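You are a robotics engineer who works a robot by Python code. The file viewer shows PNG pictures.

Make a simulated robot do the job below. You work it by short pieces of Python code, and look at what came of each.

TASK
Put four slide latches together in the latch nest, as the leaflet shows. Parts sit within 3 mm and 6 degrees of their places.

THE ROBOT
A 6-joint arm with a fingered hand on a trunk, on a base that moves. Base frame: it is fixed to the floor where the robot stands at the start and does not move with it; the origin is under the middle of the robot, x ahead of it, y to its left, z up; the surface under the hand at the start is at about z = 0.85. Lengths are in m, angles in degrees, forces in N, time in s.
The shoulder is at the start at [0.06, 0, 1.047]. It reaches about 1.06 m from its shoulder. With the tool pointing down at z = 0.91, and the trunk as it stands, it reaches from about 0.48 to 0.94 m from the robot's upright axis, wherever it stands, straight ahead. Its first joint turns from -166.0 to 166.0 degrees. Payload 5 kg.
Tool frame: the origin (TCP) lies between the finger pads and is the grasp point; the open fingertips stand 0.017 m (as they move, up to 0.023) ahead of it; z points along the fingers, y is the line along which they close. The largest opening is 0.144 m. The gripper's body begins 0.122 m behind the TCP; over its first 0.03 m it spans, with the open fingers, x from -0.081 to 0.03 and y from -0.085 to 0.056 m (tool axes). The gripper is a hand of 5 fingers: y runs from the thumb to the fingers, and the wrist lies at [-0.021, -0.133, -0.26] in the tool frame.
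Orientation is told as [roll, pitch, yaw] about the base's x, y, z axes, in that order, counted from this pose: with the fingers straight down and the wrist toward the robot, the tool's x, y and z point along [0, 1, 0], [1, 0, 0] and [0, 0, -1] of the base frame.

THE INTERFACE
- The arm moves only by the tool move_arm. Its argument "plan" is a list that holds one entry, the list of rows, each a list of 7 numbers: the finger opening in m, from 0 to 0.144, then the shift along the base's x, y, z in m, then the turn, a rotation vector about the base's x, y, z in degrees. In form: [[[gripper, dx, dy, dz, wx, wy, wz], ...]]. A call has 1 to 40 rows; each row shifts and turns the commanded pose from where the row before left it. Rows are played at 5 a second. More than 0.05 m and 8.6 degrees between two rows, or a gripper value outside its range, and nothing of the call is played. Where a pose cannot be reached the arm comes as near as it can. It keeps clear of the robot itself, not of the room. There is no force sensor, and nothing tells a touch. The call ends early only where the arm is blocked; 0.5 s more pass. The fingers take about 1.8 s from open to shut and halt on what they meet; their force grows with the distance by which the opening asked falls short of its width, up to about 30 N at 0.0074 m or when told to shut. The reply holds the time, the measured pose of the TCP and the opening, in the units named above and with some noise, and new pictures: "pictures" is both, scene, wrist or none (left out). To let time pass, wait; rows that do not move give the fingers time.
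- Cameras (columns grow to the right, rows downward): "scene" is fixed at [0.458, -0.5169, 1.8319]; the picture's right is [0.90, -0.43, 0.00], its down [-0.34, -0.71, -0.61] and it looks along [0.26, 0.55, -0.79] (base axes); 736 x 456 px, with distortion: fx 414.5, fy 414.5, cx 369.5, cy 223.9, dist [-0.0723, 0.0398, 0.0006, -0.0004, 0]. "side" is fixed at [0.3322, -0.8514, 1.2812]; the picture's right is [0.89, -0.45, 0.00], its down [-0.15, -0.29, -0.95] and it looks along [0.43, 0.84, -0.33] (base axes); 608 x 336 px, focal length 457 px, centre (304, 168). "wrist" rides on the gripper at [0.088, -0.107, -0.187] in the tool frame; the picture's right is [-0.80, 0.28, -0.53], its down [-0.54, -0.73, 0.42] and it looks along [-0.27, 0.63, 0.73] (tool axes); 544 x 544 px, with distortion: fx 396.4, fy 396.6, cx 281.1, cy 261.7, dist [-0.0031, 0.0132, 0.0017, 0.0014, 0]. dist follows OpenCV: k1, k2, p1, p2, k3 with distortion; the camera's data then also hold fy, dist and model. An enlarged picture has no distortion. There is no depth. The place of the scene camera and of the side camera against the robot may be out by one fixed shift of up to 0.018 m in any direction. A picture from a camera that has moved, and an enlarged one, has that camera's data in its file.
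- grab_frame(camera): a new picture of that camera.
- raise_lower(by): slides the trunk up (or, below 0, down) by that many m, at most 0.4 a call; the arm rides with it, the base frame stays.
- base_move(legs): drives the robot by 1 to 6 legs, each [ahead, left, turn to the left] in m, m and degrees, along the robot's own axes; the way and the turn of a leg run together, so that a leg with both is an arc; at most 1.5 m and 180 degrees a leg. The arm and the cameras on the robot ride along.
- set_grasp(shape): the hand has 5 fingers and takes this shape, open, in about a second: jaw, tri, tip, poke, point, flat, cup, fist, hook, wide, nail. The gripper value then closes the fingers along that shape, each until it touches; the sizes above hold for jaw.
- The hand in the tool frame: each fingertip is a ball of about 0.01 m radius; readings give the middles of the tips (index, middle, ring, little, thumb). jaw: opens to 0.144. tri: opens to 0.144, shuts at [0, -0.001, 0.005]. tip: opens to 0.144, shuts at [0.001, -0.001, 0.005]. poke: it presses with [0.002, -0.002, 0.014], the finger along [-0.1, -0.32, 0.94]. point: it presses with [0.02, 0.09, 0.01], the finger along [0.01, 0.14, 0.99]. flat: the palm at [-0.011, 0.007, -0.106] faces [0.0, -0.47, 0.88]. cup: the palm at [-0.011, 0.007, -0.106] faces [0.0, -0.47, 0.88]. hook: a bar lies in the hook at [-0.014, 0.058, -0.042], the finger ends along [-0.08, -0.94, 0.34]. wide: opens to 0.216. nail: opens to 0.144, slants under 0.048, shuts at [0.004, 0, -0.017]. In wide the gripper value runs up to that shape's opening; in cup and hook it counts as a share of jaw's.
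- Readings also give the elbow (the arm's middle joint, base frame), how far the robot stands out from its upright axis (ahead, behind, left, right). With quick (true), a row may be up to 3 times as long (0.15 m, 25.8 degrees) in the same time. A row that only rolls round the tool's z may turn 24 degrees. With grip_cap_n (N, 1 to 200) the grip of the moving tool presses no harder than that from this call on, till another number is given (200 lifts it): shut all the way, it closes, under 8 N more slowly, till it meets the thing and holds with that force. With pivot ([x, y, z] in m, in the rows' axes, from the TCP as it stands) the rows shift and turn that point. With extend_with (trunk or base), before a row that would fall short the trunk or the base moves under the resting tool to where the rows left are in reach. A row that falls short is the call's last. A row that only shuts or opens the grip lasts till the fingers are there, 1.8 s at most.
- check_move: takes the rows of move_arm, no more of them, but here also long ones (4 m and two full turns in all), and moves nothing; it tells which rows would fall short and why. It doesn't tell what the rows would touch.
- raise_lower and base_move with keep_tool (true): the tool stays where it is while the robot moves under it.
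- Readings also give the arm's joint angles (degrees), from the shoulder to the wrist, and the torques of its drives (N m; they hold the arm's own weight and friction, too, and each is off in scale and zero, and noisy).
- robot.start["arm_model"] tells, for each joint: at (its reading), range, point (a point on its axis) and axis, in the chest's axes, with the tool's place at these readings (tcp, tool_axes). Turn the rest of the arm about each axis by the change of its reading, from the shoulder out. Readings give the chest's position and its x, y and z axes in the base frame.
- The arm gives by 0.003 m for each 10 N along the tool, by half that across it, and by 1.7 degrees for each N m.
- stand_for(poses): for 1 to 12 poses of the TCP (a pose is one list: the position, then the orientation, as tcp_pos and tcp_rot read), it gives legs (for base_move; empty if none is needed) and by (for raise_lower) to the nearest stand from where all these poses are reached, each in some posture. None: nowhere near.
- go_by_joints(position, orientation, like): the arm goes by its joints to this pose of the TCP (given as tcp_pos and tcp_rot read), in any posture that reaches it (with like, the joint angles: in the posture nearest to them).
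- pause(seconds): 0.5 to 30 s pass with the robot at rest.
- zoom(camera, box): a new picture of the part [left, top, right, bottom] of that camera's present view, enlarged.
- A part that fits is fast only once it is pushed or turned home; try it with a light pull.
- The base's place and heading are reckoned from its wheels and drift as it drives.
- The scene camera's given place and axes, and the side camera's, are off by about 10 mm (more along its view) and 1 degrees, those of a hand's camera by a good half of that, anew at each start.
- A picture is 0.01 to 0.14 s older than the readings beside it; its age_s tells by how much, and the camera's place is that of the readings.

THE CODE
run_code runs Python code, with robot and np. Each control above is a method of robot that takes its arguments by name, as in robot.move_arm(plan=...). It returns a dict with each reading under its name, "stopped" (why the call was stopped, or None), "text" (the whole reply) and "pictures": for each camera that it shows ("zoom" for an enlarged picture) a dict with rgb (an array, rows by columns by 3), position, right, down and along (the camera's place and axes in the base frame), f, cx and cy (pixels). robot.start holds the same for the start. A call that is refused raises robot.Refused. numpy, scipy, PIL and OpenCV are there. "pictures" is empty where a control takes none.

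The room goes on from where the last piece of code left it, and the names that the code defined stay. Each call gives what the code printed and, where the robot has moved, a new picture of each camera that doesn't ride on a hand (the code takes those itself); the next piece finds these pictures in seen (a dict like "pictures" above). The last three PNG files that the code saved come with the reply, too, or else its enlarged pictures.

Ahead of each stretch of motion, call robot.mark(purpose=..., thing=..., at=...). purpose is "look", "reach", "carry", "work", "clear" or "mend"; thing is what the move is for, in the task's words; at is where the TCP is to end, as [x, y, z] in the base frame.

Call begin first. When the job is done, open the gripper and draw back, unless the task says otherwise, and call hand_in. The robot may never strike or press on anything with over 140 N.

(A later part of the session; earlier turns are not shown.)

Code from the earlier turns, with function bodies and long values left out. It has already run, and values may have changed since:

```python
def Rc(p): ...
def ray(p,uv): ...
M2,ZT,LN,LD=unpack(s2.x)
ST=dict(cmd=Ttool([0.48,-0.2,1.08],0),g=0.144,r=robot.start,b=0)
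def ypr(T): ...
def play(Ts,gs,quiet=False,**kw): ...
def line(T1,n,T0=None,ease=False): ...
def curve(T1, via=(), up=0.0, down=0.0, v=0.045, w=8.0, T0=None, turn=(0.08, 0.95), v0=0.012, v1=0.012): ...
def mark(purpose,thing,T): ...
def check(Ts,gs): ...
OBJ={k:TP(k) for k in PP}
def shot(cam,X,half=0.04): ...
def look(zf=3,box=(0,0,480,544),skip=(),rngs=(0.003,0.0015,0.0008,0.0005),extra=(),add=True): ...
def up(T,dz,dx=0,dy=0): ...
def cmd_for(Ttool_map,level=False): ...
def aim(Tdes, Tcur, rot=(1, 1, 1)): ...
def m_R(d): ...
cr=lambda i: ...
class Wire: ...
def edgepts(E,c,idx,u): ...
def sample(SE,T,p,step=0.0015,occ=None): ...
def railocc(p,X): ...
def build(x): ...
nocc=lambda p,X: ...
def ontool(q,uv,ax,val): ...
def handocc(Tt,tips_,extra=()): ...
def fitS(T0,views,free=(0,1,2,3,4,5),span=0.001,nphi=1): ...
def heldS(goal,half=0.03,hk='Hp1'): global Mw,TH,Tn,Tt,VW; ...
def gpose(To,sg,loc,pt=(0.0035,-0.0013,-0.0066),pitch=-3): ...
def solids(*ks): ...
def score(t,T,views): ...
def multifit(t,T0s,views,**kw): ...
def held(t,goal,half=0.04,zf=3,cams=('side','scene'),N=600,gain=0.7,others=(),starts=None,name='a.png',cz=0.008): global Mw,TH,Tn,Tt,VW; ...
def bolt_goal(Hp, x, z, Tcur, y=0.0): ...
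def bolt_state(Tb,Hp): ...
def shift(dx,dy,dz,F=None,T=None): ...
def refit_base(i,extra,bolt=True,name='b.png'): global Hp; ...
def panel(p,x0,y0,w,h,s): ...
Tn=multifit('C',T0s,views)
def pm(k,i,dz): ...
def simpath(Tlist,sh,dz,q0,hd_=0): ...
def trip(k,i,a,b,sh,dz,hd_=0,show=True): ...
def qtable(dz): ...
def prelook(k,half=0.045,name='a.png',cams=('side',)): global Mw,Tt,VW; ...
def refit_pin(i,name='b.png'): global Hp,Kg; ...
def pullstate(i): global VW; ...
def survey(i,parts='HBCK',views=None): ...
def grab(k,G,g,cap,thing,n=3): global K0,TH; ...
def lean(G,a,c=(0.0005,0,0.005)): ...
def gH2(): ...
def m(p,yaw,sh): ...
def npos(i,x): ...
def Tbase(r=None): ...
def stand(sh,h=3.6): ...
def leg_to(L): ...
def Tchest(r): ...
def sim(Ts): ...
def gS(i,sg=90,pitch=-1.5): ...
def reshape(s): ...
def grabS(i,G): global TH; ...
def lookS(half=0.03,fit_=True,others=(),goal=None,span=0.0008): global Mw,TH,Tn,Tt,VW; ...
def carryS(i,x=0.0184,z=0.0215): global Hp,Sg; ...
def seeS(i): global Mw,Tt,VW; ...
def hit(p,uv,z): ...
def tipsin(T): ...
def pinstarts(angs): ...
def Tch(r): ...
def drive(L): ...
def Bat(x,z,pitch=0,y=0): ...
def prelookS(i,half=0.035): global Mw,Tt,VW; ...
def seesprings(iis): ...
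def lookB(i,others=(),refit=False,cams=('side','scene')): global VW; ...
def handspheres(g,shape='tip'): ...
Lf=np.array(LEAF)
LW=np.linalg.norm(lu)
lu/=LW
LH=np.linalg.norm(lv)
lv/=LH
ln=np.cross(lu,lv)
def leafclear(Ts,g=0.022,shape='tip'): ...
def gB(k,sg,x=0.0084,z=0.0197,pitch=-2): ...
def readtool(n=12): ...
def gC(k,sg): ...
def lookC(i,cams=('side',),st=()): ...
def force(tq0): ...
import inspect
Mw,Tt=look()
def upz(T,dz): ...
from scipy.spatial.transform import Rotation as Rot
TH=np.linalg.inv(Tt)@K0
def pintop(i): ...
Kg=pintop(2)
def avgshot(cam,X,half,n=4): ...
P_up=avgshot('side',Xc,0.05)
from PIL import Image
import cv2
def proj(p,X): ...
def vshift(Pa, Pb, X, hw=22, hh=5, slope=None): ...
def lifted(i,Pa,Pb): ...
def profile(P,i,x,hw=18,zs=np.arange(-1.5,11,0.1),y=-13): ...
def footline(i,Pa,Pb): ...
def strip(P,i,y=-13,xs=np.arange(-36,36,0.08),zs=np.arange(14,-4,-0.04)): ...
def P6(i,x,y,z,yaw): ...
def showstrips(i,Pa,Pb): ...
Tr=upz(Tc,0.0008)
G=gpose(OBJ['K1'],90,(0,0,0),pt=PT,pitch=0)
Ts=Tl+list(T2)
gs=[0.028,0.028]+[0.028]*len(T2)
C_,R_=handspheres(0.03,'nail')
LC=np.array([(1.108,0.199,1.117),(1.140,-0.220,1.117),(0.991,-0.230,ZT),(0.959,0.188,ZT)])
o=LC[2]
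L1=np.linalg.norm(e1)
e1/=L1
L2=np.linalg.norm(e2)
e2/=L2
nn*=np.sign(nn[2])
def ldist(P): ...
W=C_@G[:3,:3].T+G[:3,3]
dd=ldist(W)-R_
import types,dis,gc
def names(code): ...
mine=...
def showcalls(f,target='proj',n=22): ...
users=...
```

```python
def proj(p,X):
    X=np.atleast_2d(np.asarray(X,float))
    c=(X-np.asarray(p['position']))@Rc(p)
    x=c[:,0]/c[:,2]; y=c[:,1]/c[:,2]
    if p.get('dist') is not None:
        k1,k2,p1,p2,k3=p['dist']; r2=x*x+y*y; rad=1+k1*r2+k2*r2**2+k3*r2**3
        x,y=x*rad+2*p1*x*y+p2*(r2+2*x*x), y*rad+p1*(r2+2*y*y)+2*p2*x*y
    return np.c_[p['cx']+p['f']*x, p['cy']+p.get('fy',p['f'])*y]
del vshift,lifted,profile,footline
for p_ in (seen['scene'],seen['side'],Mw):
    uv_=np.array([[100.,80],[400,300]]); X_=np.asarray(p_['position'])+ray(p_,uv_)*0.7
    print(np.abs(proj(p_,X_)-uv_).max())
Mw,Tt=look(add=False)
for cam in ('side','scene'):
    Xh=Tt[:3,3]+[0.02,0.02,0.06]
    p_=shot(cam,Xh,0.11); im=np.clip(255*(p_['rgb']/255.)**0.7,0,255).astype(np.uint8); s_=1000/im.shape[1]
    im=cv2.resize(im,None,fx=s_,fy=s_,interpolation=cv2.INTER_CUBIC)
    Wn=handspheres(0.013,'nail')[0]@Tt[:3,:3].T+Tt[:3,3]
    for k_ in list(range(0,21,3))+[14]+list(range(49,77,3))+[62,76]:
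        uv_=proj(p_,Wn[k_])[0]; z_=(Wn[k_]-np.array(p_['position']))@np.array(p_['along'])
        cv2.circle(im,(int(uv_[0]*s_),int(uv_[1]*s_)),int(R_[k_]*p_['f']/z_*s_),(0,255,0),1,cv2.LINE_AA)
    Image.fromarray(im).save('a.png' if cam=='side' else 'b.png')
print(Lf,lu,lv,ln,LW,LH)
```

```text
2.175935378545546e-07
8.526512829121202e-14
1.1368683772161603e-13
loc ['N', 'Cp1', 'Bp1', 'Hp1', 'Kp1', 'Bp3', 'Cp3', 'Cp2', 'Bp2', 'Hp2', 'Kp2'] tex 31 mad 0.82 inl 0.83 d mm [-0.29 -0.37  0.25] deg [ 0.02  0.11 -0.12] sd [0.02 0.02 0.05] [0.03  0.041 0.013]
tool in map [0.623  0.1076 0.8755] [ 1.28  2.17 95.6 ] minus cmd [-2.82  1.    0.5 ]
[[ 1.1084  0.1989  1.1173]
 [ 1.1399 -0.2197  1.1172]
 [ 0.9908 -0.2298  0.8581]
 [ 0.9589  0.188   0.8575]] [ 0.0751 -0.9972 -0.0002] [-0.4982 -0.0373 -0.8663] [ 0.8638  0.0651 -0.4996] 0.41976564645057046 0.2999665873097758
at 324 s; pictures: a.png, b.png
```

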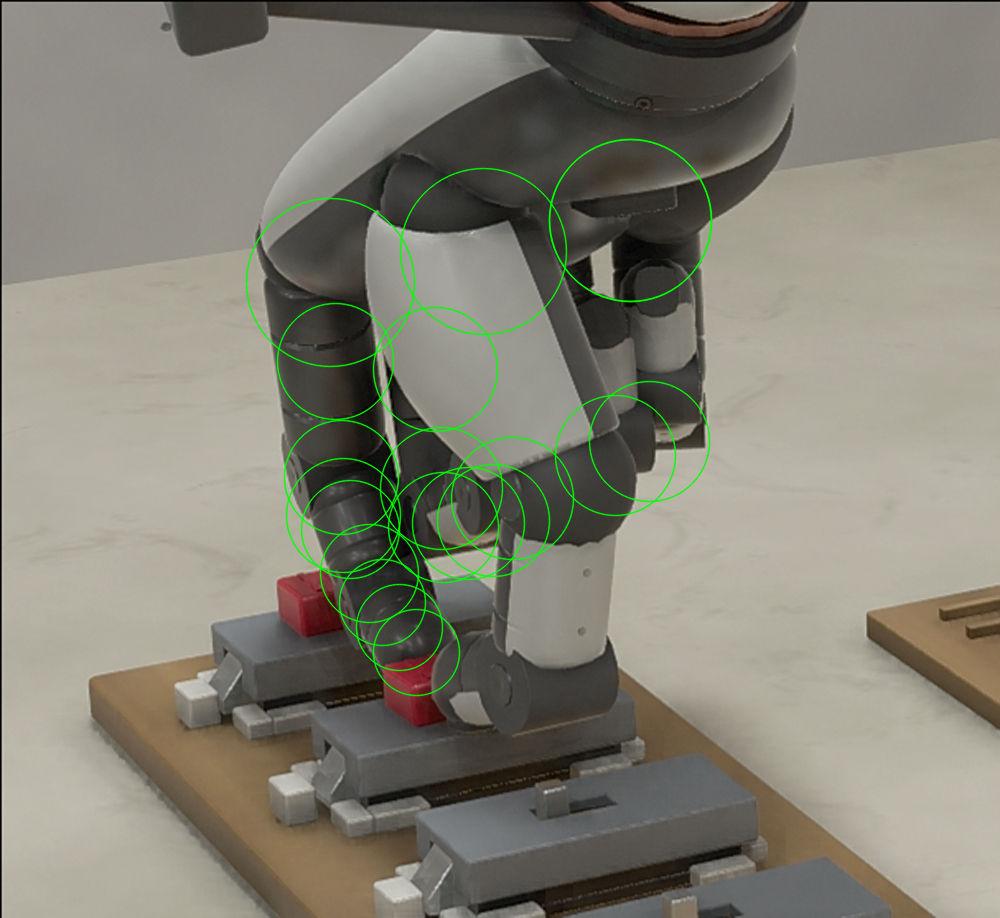

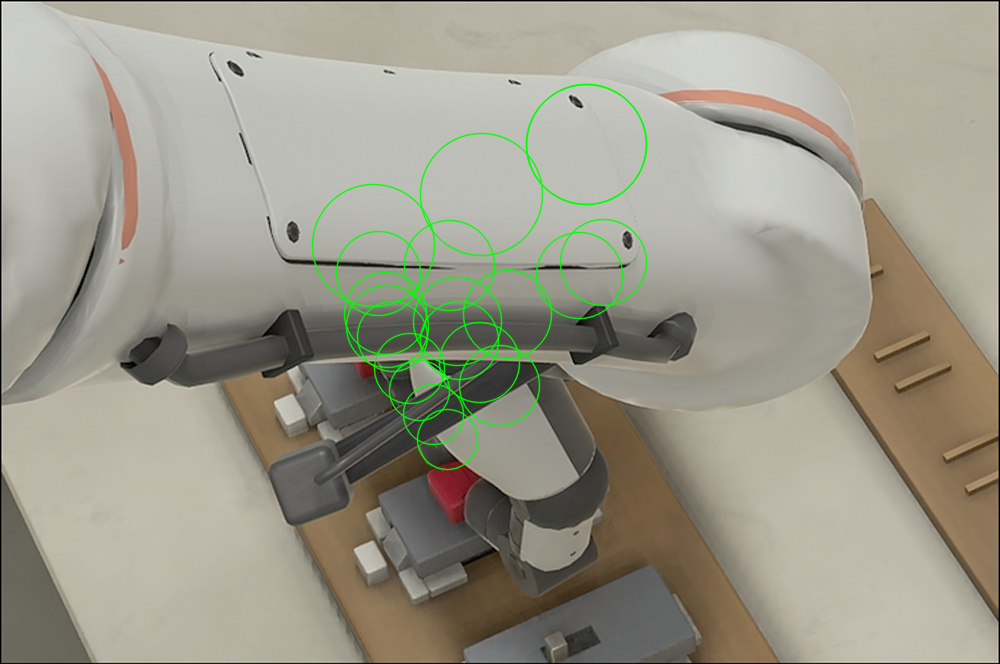

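```python
mark('clear','knob',Tr)
play([Tr,Tr],[0,0.028])
print(check(Ts,gs))
mark('reach','knob',Ts[-1])
play(Ts,gs)
prelook('K1',half=0.035)
```

```text
t 326.1 stopped None tcp [0.6258, 0.1058, 0.8745] [1.2, 2.2, 95.6] open 0.0301 cmd [0.6258 0.1066 0.8758] [ 1.4   2.19 96.01]
  tips [0.0034, 0.0242, -0.0164] [0.0036, -0.0257, -0.0177] q [-20.5, 0.0, 0.0, 134.7, 35.3, 53.7, -120.9] chest [0.2775, -0.1662, 1.0476]
True
t 330.2 stopped None tcp [0.9239, -0.1931, 0.8642] [-0.2, 0.2, 28.1] open 0.0296 cmd [ 0.9228 -0.1921  0.8658] [ 0.    0.   28.65]
  tips [0.0034, 0.0242, -0.0164] [0.0036, -0.0257, -0.0177] q [16.9, 19.6, 0.0, 111.5, 43.4, 34.7, -92.4] chest [0.2777, -0.1662, 1.0461]
loc [] tex 35 mad 0.59 inl 0.93 d mm [-0.21 -0.69  0.12] deg [-0.12 -0.26 -0.01] sd [0.18 0.09 0.31] [0.114 0.169 0.069]
tool in map [ 0.9203 -0.1913  0.8654] [-0.35 -0.01 28.15] minus cmd [-2.51  0.78 -0.47]
K1 moved [ 0.01 -0.2   0.    0.    0.    0.11] score 0.70
at 330 s; pictures: scene, side, a.png
```

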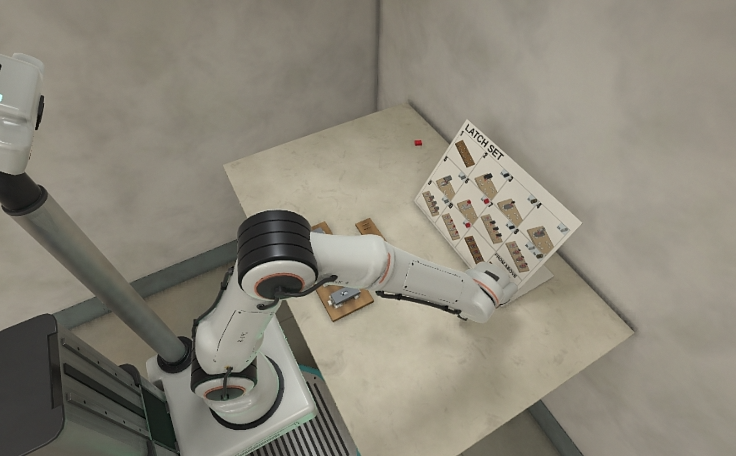

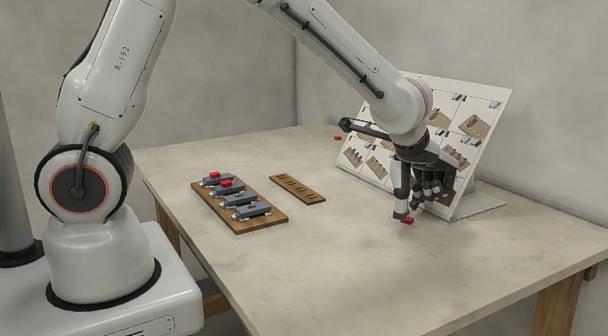

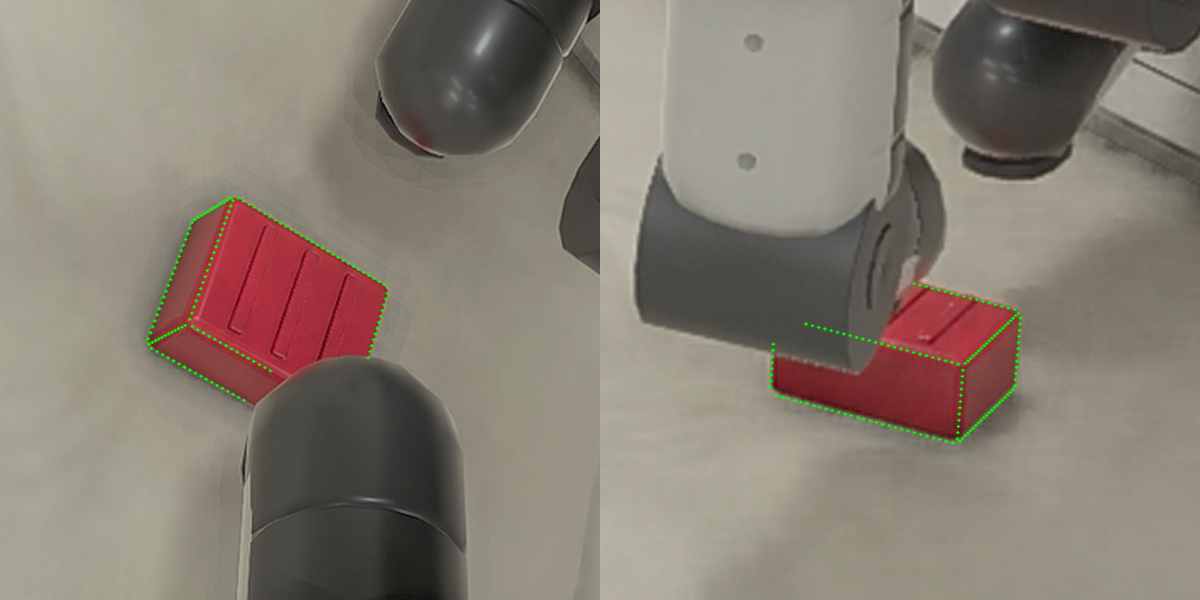

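```python
PT=(0.0037,-0.0015,-0.0058)
G=gpose(OBJ['K1'],90,(0,0,0),pt=PT,pitch=0); K0=OBJ['K1'].copy()
grab('K1',G,0.028,6,'knob')
held('K',K0,half=0.035,cams=('side',))
print(np.round(TH[:3,3]*1000,1))
```

```text
t 332.8 stopped None tcp [0.9232, -0.1926, 0.8458] [-0.2, 0.2, 28.1] open 0.0138 cmd [ 0.923  -0.1911  0.8461] [ 0.    0.   28.65]
  tips [0.0053, 0.015, -0.0163] [0.0027, -0.0189, -0.0197] q [16.8, 21.4, 0.0, 112.2, 47.5, 32.9, -95.9] chest [0.2778, -0.1661, 1.0461]
loc [] tex 31 mad 0.57 inl 0.93 d mm [1.31 0.08 0.35] deg [ 0.16 -0.17  0.07] sd [0.24 0.15 0.38] [0.114 0.132 0.076]
tool in map [ 0.9205 -0.1897  0.8452] [-0.15 -0.08 28.28] minus cmd [-2.47  1.4  -0.91]
scores [np.float64(0.5)]
moved in hand [-0.15 -0.11  1.    1.06  3.43  4.01]
vs goal [-0.71  0.25  0.55  1.13  3.28  3.54]
[ 3.9 -1.6 -6.8]
at 333 s; pictures: scene, side, a.png
```

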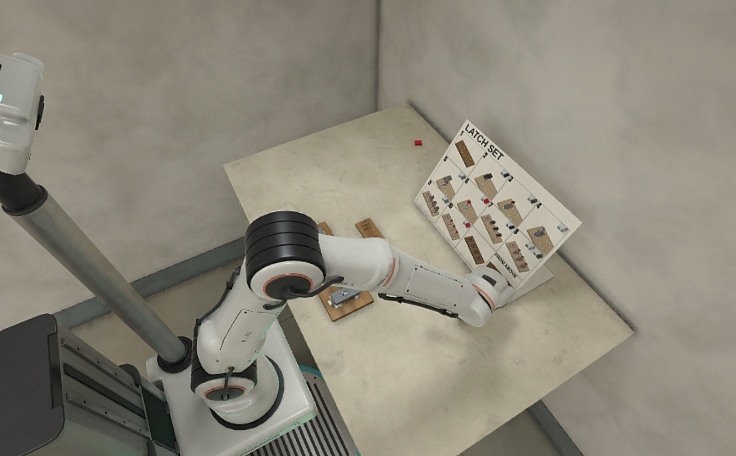

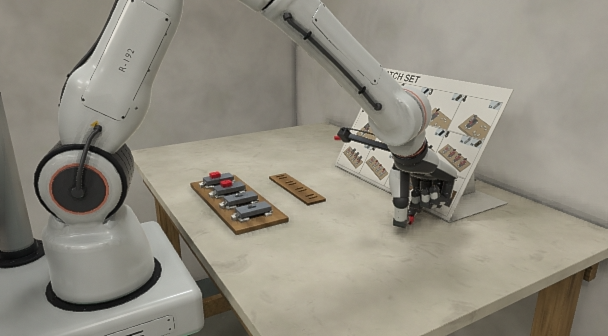

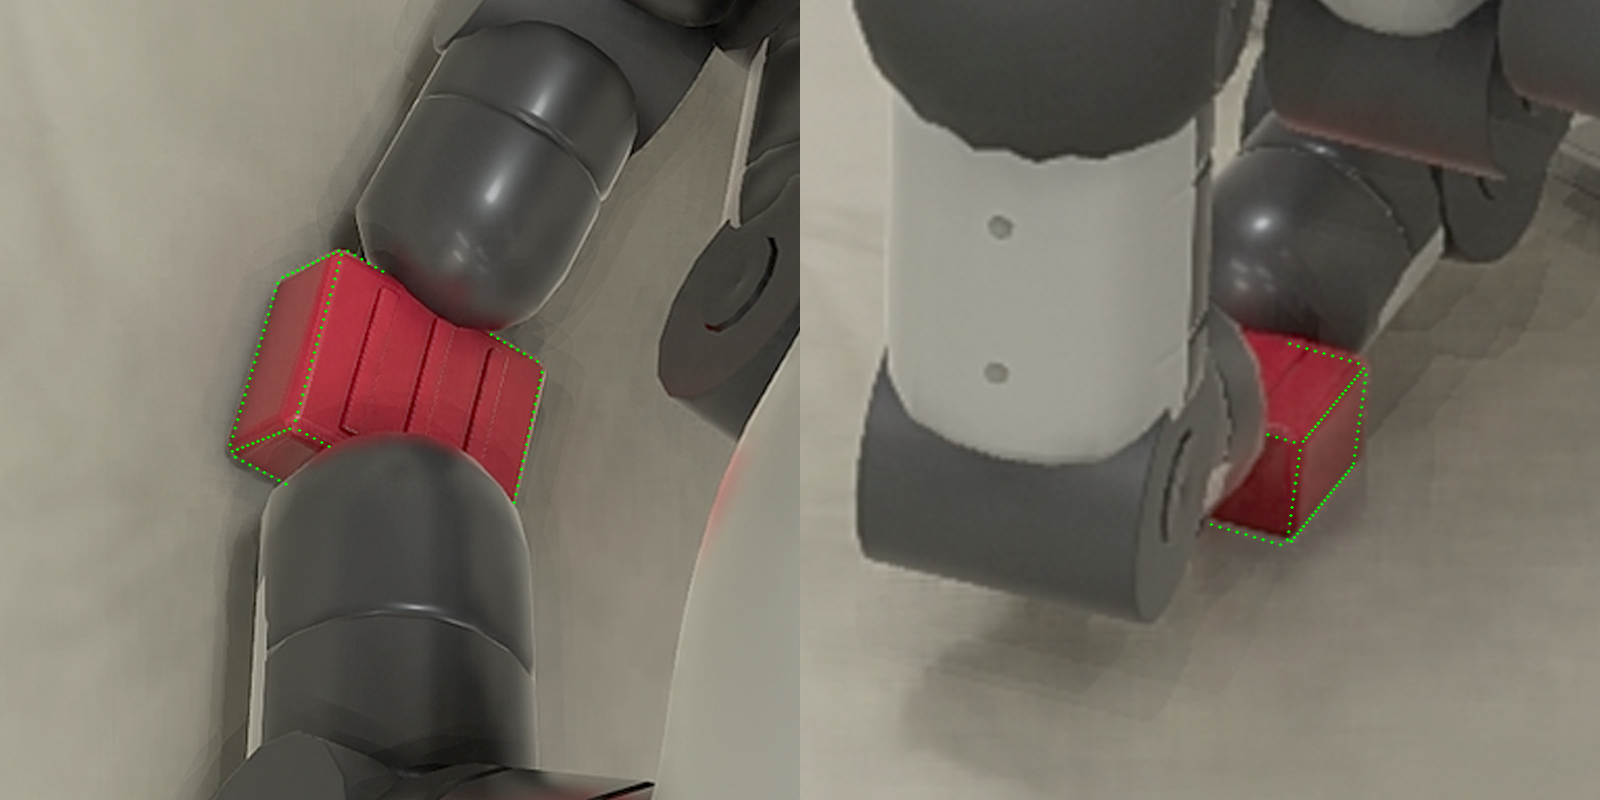

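```python
OBJ.pop('K1',None)
Kg2=Kg.copy(); print(np.round(Kg2[:3,3],4))
Kg=pintop(3); Hp=OBJ['Hp3']
Kg[:3,:3]=Hp[:3,:3]
T1=Tr.copy(); T1[:3,3]=Tr[:3,3]-Kg2[:3,3]+Kg[:3,3]; T1[2,3]=Kg[2,3]+0.026-0.0063
T1[:3,:3]=Rot.from_euler('z',-1.0,degrees=True).as_matrix()@T1[:3,:3]
print(np.round(T1[:3,3],4),np.round(ypr(T1),2))
T0=ST['cmd'].copy(); Tl=[upz(T0,0.007),upz(T0,0.015)]
T2=curve(T1,via=[(0.84,-0.135,0.915),(0.69,-0.015,0.935)],up=0.008,down=0.012,v=0.036,T0=Tl[1],v0=0.014)
Ts=Tl+list(T2)
print(len(Ts),leafclear(Ts,0.02,'nail'))
for T in Ts: print(np.round(T[:3,3],3), np.round(ypr(T),1))
ok=check(Ts,[0]*len(Ts)); q=np.array(sim(Ts)); print(ok,np.round(q.max(0)),np.round(q.min(0)))
assert ok and q[:,2].max()<143
mark('carry','knob',T1)
play(Ts,[0]*len(Ts))
held('K',Kg,half=0.025,zf=4,cams=('side','scene'),N=600,starts=[(0,0,0,0,0,0),(-0.001,0,0,0,-0.04,-0.08),(-0.001,0,0,0.02,-0.03,-0.04)])
print(np.round(TH[:3,3]*1000,1))
VW=[Mw,shot('side',OBJ['Hp3'][:3,3]+[0,0,0.012],0.05)]
refit_pin(3)
```

```text
[0.6187 0.106  0.8886]
[0.6293 0.0369 0.9083] [ 1.4   2.19 95.01]
15 [ 16.  20.  36.  60.  82. 104. 125. 147. 169. 191. 213. 236. 257. 270. 273.]
[ 0.923 -0.191  0.853] [ 0.   0.  28.6]
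[ 0.923 -0.191  0.861] [ 0.   0.  28.6]
[ 0.911 -0.183  0.873] [ 0.   0.  28.6]
[ 0.889 -0.168  0.888] [ 0.1  0.1 31.4]
[ 0.863 -0.149  0.898] [ 0.2  0.3 37.1]
[ 0.837 -0.13   0.907] [ 0.3  0.5 43.5]
[ 0.811 -0.11   0.914] [ 0.5  0.7 50.5]
[ 0.785 -0.09   0.921] [ 0.6  1.  57.9]
[ 0.759 -0.07   0.926] [ 0.8  1.2 65.4]
[ 0.733 -0.049  0.927] [ 0.9  1.5 72.7]
[ 0.707 -0.028  0.928] [ 1.1  1.7 79.8]
[ 0.681 -0.006  0.928] [ 1.2  1.9 86.3]
[0.656 0.014 0.926] [ 1.3  2.1 91.9]
[0.637 0.03  0.918] [ 1.4  2.2 95. ]
[0.629 0.037 0.908] [ 1.4  2.2 95. ]
True [ 16.  21. 136.  46.  68. -92.   0.] [ -10.   -7.  111.   23.   34. -126.    0.]
t 336.4 stopped None tcp [0.6273, 0.0361, 0.9086] [1.4, 2.1, 94.4] open 0.0124 cmd [0.6293 0.0369 0.9083] [ 1.4   2.19 95.01]
  tips [0.0053, 0.015, -0.0163] [0.0031, -0.0194, -0.0178] q [-9.4, -7.2, 0.0, 136.5, 26.3, 64.7, -125.6] chest [0.2785, -0.1661, 1.0469]
loc ['N', 'R', 'Cp1', 'Bp1', 'Hp1', 'Kp1', 'Bp4', 'Bp3', 'Cp3', 'Cp4', 'Cp2', 'Bp2', 'Hp2', 'Kp2'] tex 17 mad 0.84 inl 0.84 d mm [1.43 1.06 0.31] deg [-0.04 -0.11 -0.06] sd [0.02 0.02 0.04] [0.015 0.023 0.008]
tool in map [0.6252 0.0381 0.908 ] [ 1.49  2.1  94.42] minus cmd [-4.14  1.17 -0.38]
scores [np.float64(0.67), np.float64(0.67), np.float64(0.61), np.float64(0.61)]
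moved in hand [-0.03  0.04 -0.57  1.49 -4.21 -3.28]
vs goal [-0.6   0.23 25.72  0.26  0.79  1.23]
[ 3.9 -1.6 -6.2]
fit C 389 0.6 0.96 sd [0.04 0.04 0.04 0.04]
cover [ 0.11 -0.09  8.46  0.    0.   -0.03]
scores [np.float64(0.59), np.float64(0.59), np.float64(0.59), np.float64(0.59), np.float64(0.46), np.float64(0.45), np.float64(0.27), np.float64(0.24)]
bolt [-16.35   0.43   2.86   0.     0.    -0.55]
pin [-7.82  0.34 25.35] knob vs pin [-0.73  0.03 25.72  0.26  0.79  1.91]
at 336 s; pictures: scene, side, a.png, b.png
```

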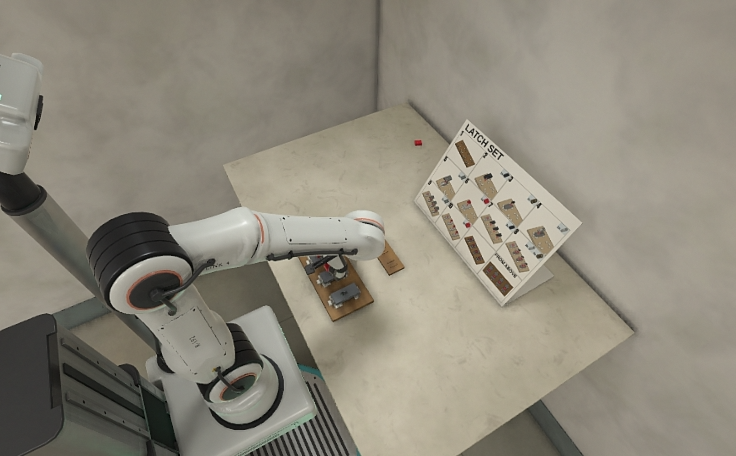

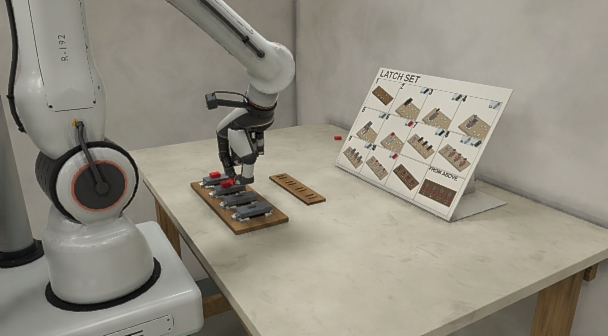

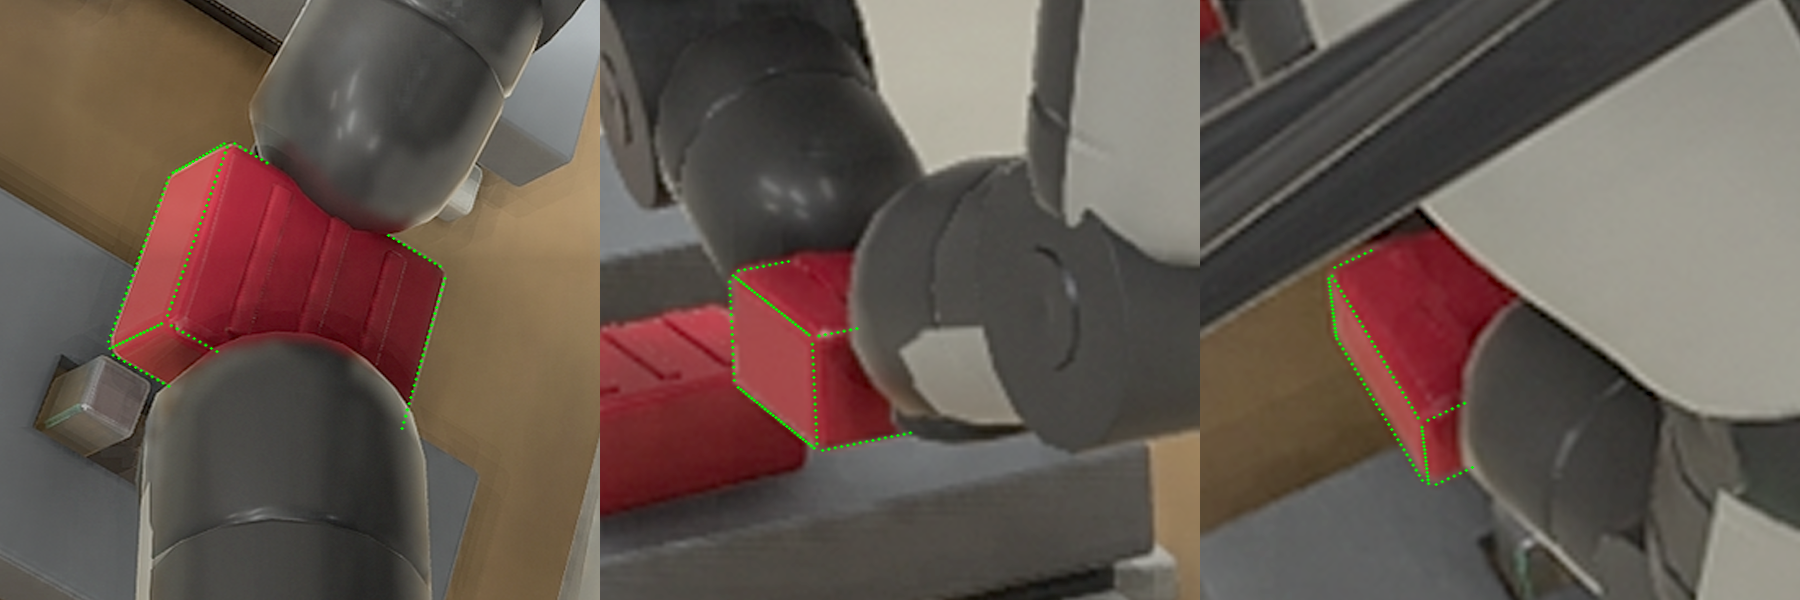

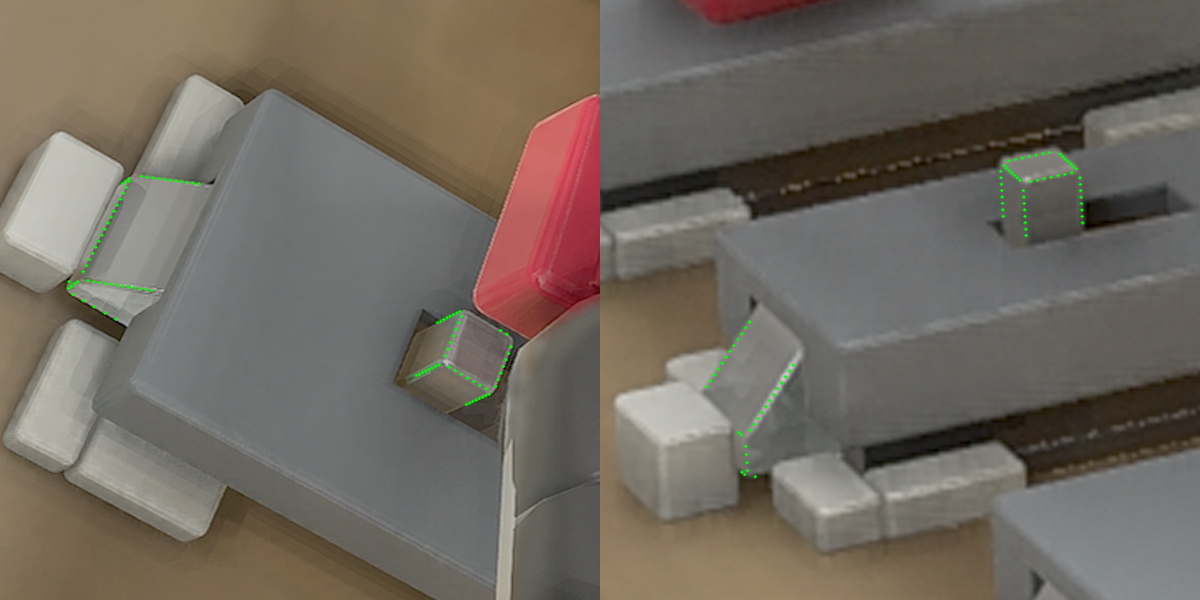

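```python
T1=aim(up(Kg,0.0022),Tn,rot=(0.5,0.6,0.8))
T1[0,3]-=0.0011
print(np.round((T1[:3,3]-ST['cmd'][:3,3])*1000,2),np.round(ypr(T1),2))
mark('carry','knob',T1)
Ts=line(T1,3,ease=True); play(Ts,[0]*3)
held('K',Kg,half=0.025,zf=4,cams=('side','scene'),N=600)
print(np.round(TH[:3,3]*1000,1)); tq0=np.array(ST['r']['joint torques'])
```

```text
[ -0.27  -0.1  -23.49] [ 0.92  2.32 93.47]
t 338.1 stopped None tcp [0.63, 0.0343, 0.8845] [0.8, 2.4, 93.2] open 0.0124 cmd [0.629  0.0368 0.8849] [ 0.92  2.32 93.47]
  tips [0.0053, 0.015, -0.0163] [0.0031, -0.0194, -0.0178] q [-9.6, -5.4, 0.0, 138.6, 30.2, 59.7, -127.0] chest [0.2786, -0.1661, 1.0469]
loc ['N', 'R', 'Cp1', 'Bp1', 'Hp1', 'Kp1', 'Hp3', 'Bp4', 'Bp3', 'Cp3', 'Cp4', 'Cp2', 'Bp2', 'Hp2', 'Kp2'] tex 21 mad 0.81 inl 0.82 d mm [ 0.21  0.64 -0.82] deg [-0.1   0.06 -0.01] sd [0.02 0.02 0.03] [0.015 0.027 0.008]
tool in map [0.6259 0.0377 0.8841] [ 0.81  2.39 93.29] minus cmd [-3.11  0.91 -0.74]
scores [np.float64(0.61)]
moved in hand [ 0.03  0.14 -0.19  0.7   0.76  0.38]
vs goal [-0.07 -0.13  1.64  0.67  0.88  1.18]
[ 3.9 -1.4 -6.1]
at 338 s; pictures: scene, side, a.png
```

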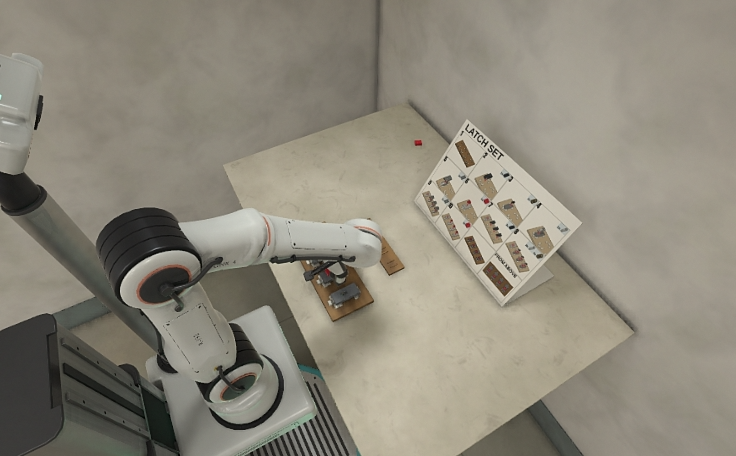

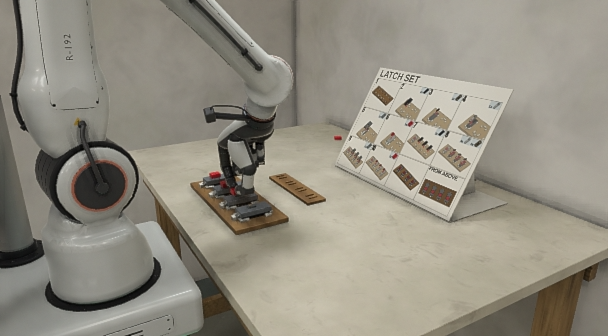

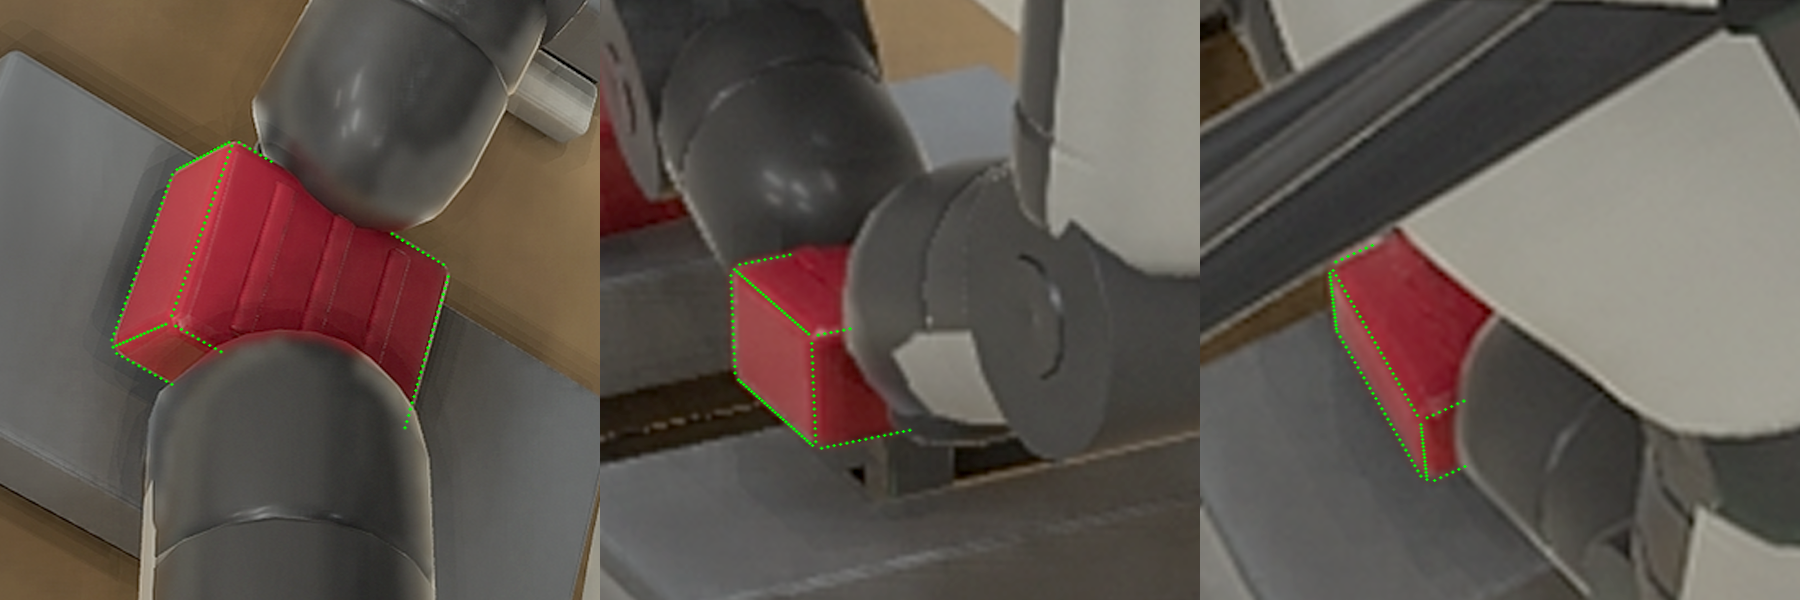

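```python
T0=ST['cmd'].copy()
Ts=[upz(T0,-d) for d in (0.002,0.004)]
mark('work','knob',upz(T0,-0.010))
play(Ts,[0,0])
held('K',Kg,half=0.025,zf=4,cams=('side','scene'),N=600)
force(tq0)
```

```text
t 338.8 stopped None tcp [0.6292, 0.0355, 0.8812] [0.8, 2.4, 93.2] open 0.0124 cmd [0.629  0.0368 0.8809] [ 0.92  2.32 93.47]
  tips [0.0053, 0.015, -0.0163] [0.0031, -0.0194, -0.0178] q [-9.7, -4.8, 0.0, 138.7, 30.7, 59.1, -127.4] chest [0.2786, -0.166, 1.0469]
loc ['N', 'R', 'Cp1', 'Bp1', 'Hp1', 'Kp1', 'Hp3', 'Bp4', 'Bp3', 'Cp3', 'Cp4', 'Cp2', 'Bp2', 'Hp2', 'Kp2'] tex 8 mad 0.86 inl 0.81 d mm [ 0.55 -0.31  0.46] deg [-0.04  0.06 -0.07] sd [0.02 0.02 0.04] [0.017 0.033 0.009]
tool in map [0.6264 0.0381 0.8806] [ 0.86  2.44 93.31] minus cmd [-2.66  1.26 -0.29]
scores [np.float64(0.57)]
moved in hand [-0.19  0.05  0.01  0.76  1.2   0.06]
vs goal [ 0.22  0.24 -1.89  1.38  2.13  1.26]
dtq [ 0.   -0.54  0.67 -0.02 -0.15 -0.02] force on hand [ 1.4  1.4 -1.5] z only 0.2
at 339 s; pictures: scene, side, a.png
```

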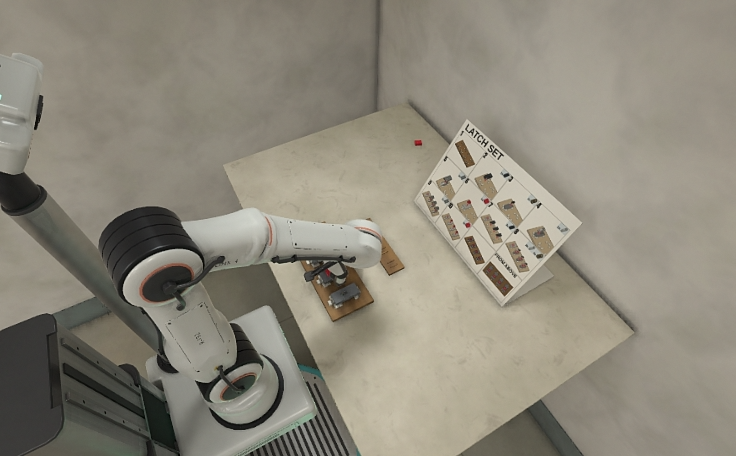

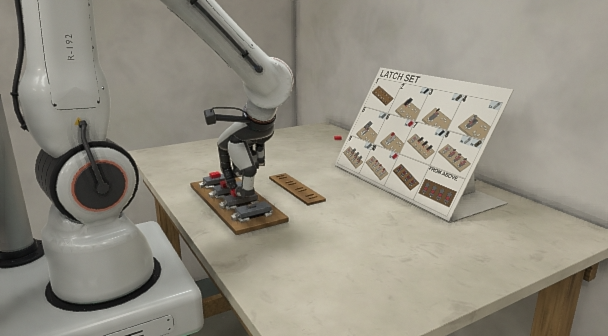

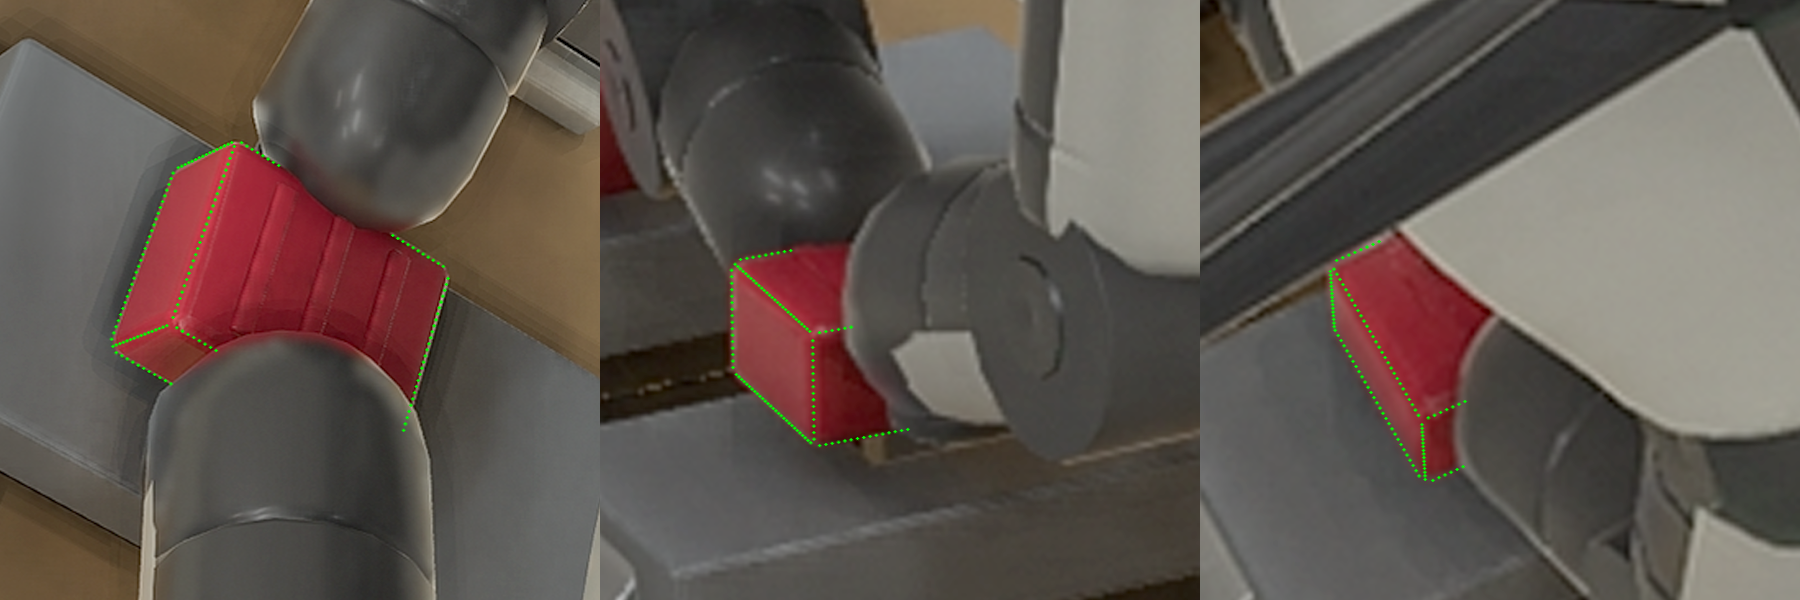

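```python
tq0=np.array(ST['r']['joint torques'])
Ts=[upz(T0,-d) for d in (0.006,0.008,0.0105)]
play(Ts,[0,0,0])
held('K',Kg,half=0.025,zf=4,cams=('side','scene'),N=600)
force(tq0); print(np.round(TH[:3,3]*1000,1))
```

```text
t 339.7 stopped None tcp [0.6289, 0.0362, 0.8764] [0.7, 2.3, 93.1] open 0.0129 cmd [0.629  0.0368 0.8744] [ 0.92  2.32 93.47]
  tips [0.0053, 0.015, -0.0163] [0.0038, -0.0195, -0.0173] q [-9.6, -4.3, 0.0, 139.0, 31.5, 58.5, -128.1] chest [0.2784, -0.1661, 1.047]
loc ['N', 'R', 'Cp1', 'Bp1', 'Hp1', 'Kp1', 'Hp3', 'Bp4', 'Bp3', 'Cp3', 'Cp4', 'Cp2', 'Bp2', 'Kp2'] tex 19 mad 0.90 inl 0.80 d mm [ 0.84  1.21 -0.52] deg [-0.03  0.1  -0.  ] sd [0.02 0.02 0.03] [0.017 0.032 0.009]
tool in map [0.6261 0.0382 0.876 ] [ 0.83  2.32 93.28] minus cmd [-2.99  1.34  1.67]
scores [np.float64(0.58)]
moved in hand [ 0.3  -0.03  1.24 -0.54 -2.64  0.35]
vs goal [ 0.23  0.28 -5.2   0.97 -0.55  1.52]
dtq [ 0.3   1.28  1.6  -0.58 -0.39 -0.06] force on hand [0.6 1.4 3.5] z only 4.5
[ 3.7 -1.5 -7.3]
at 340 s; pictures: scene, side, a.png
```

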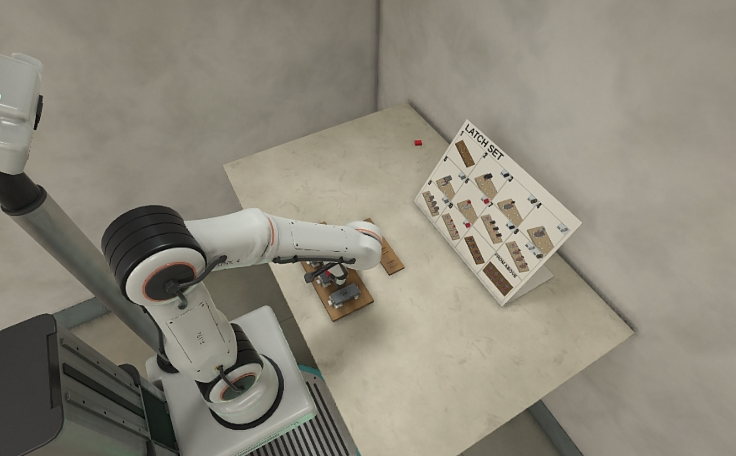

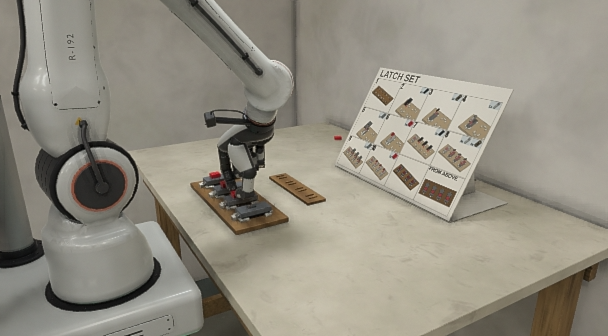

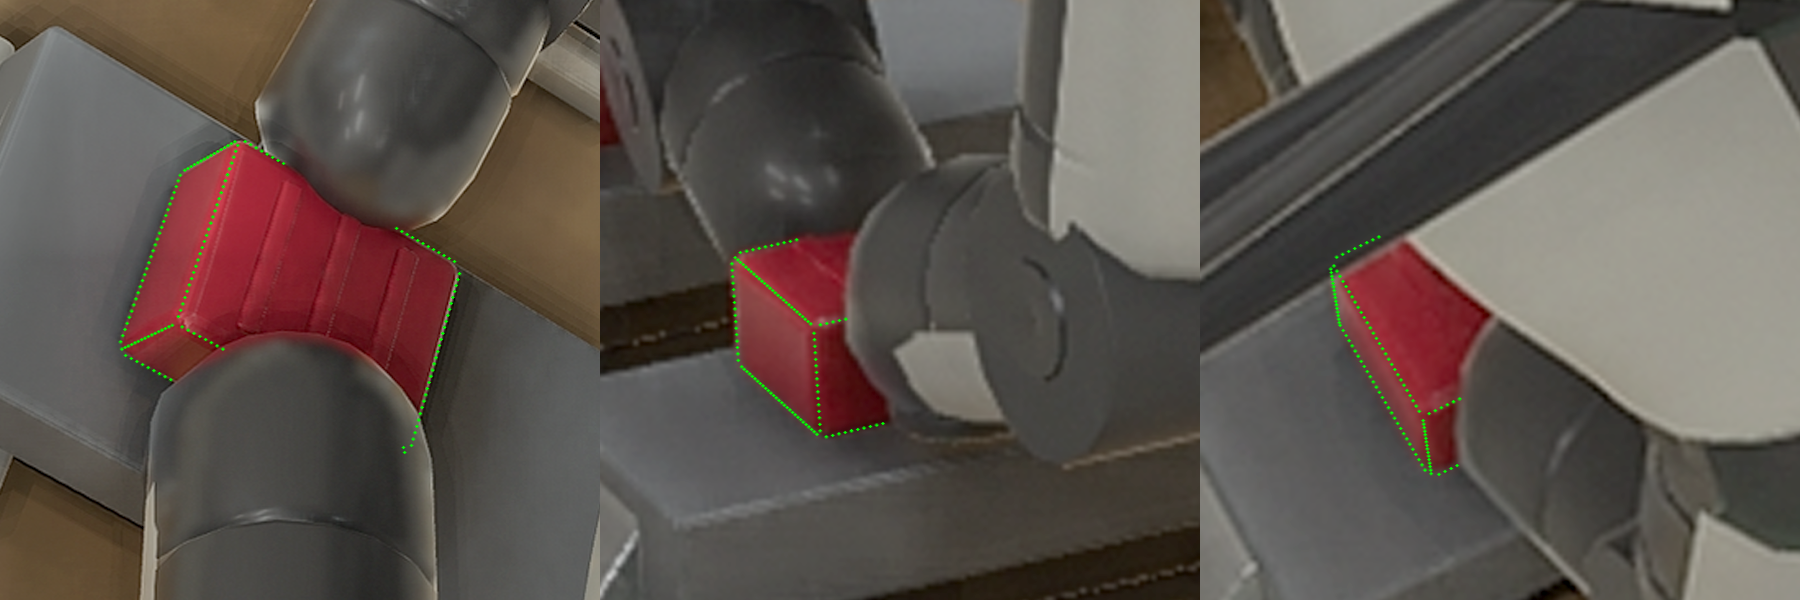

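```python
Xc=OBJ['Hp3'][:3,3]+[0,0,0.008]
P_dn=avgshot('side',Xc,0.05)
play([upz(T0,-0.0118)],[0]); force(tq0)
mark('work','knob',upz(T0,-0.0052))
play([upz(T0,-0.0085),upz(T0,-0.0052)],[0,0])
force(tq0)
P_up=avgshot('side',Xc,0.05)
sv={k:OBJ[k].copy() for k in ('Hp3','Cp3','Bp3')}
pullstate(3)
OBJ.update(sv)
showstrips(3,P_up,P_dn)
```

```text
t 340.1 stopped None tcp [0.63, 0.0358, 0.8753] [0.7, 2.3, 93.1] open 0.0134 cmd [0.629  0.0368 0.8731] [ 0.92  2.32 93.47]
  tips [0.0053, 0.015, -0.0163] [0.0044, -0.0192, -0.0188] q [-9.7, -4.1, 0.0, 139.0, 31.7, 58.3, -128.2] chest [0.2783, -0.1661, 1.047]
dtq [-0.09  2.3   2.05 -0.77 -0.57 -0.08] force on hand [-0.1 -0.1  6.9] z only 6.8
t 340.7 stopped None tcp [0.6283, 0.0351, 0.8785] [0.7, 2.3, 93.2] open 0.0122 cmd [0.629  0.0368 0.8797] [ 0.92  2.32 93.47]
  tips [0.0053, 0.015, -0.0163] [0.0034, -0.0187, -0.0174] q [-9.6, -4.7, 0.0, 138.9, 31.0, 58.9, -127.7] chest [0.2785, -0.1661, 1.0468]
dtq [-0.21  0.16 -0.56 -0.06  0.15  0.08] force on hand [-0.7 -1.1  0.4] z only -0.6
loc ['N', 'R', 'Cp1', 'Bp1', 'Hp1', 'Kp1', 'Bp4', 'Cp4', 'Cp2', 'Bp2', 'Kp2'] tex 14 mad 0.87 inl 0.82 d mm [1.6  0.75 0.54] deg [ 0.01  0.04 -0.06] sd [0.02 0.02 0.04] [0.02  0.035 0.01 ]
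tool in map [0.6258 0.0377 0.8786] [ 0.76  2.43 93.29] minus cmd [-3.29  0.89 -1.02]
scores [np.float64(0.54), np.float64(0.54), np.float64(0.53)]
moved in hand [ 0.08  0.22 -1.43  1.73  1.09 -0.33]
vs goal [-0.01  0.1  -4.02  2.59  0.49  1.21]
scores [np.float64(0.5), np.float64(0.5), np.float64(0.5)]
cover [-0.01  0.29  0.33  1.25 -0.47 -0.35]
scores [np.float64(0.44), np.float64(0.41), np.float64(0.4)]
bolt [-0.47  0.22  0.48  0.    0.   -0.  ]
(-15, -6) (seam, skirt) pulled (4.0, 7.68) down (3.72, 7.48)
(-6, 4) (seam, skirt) pulled (4.0, 7.68) down (3.72, 7.44)
(5, 14) (seam, skirt) pulled (4.04, 7.64) down (3.72, 7.4)
at 341 s; pictures: scene, side, a.png, b.png, c.png
```

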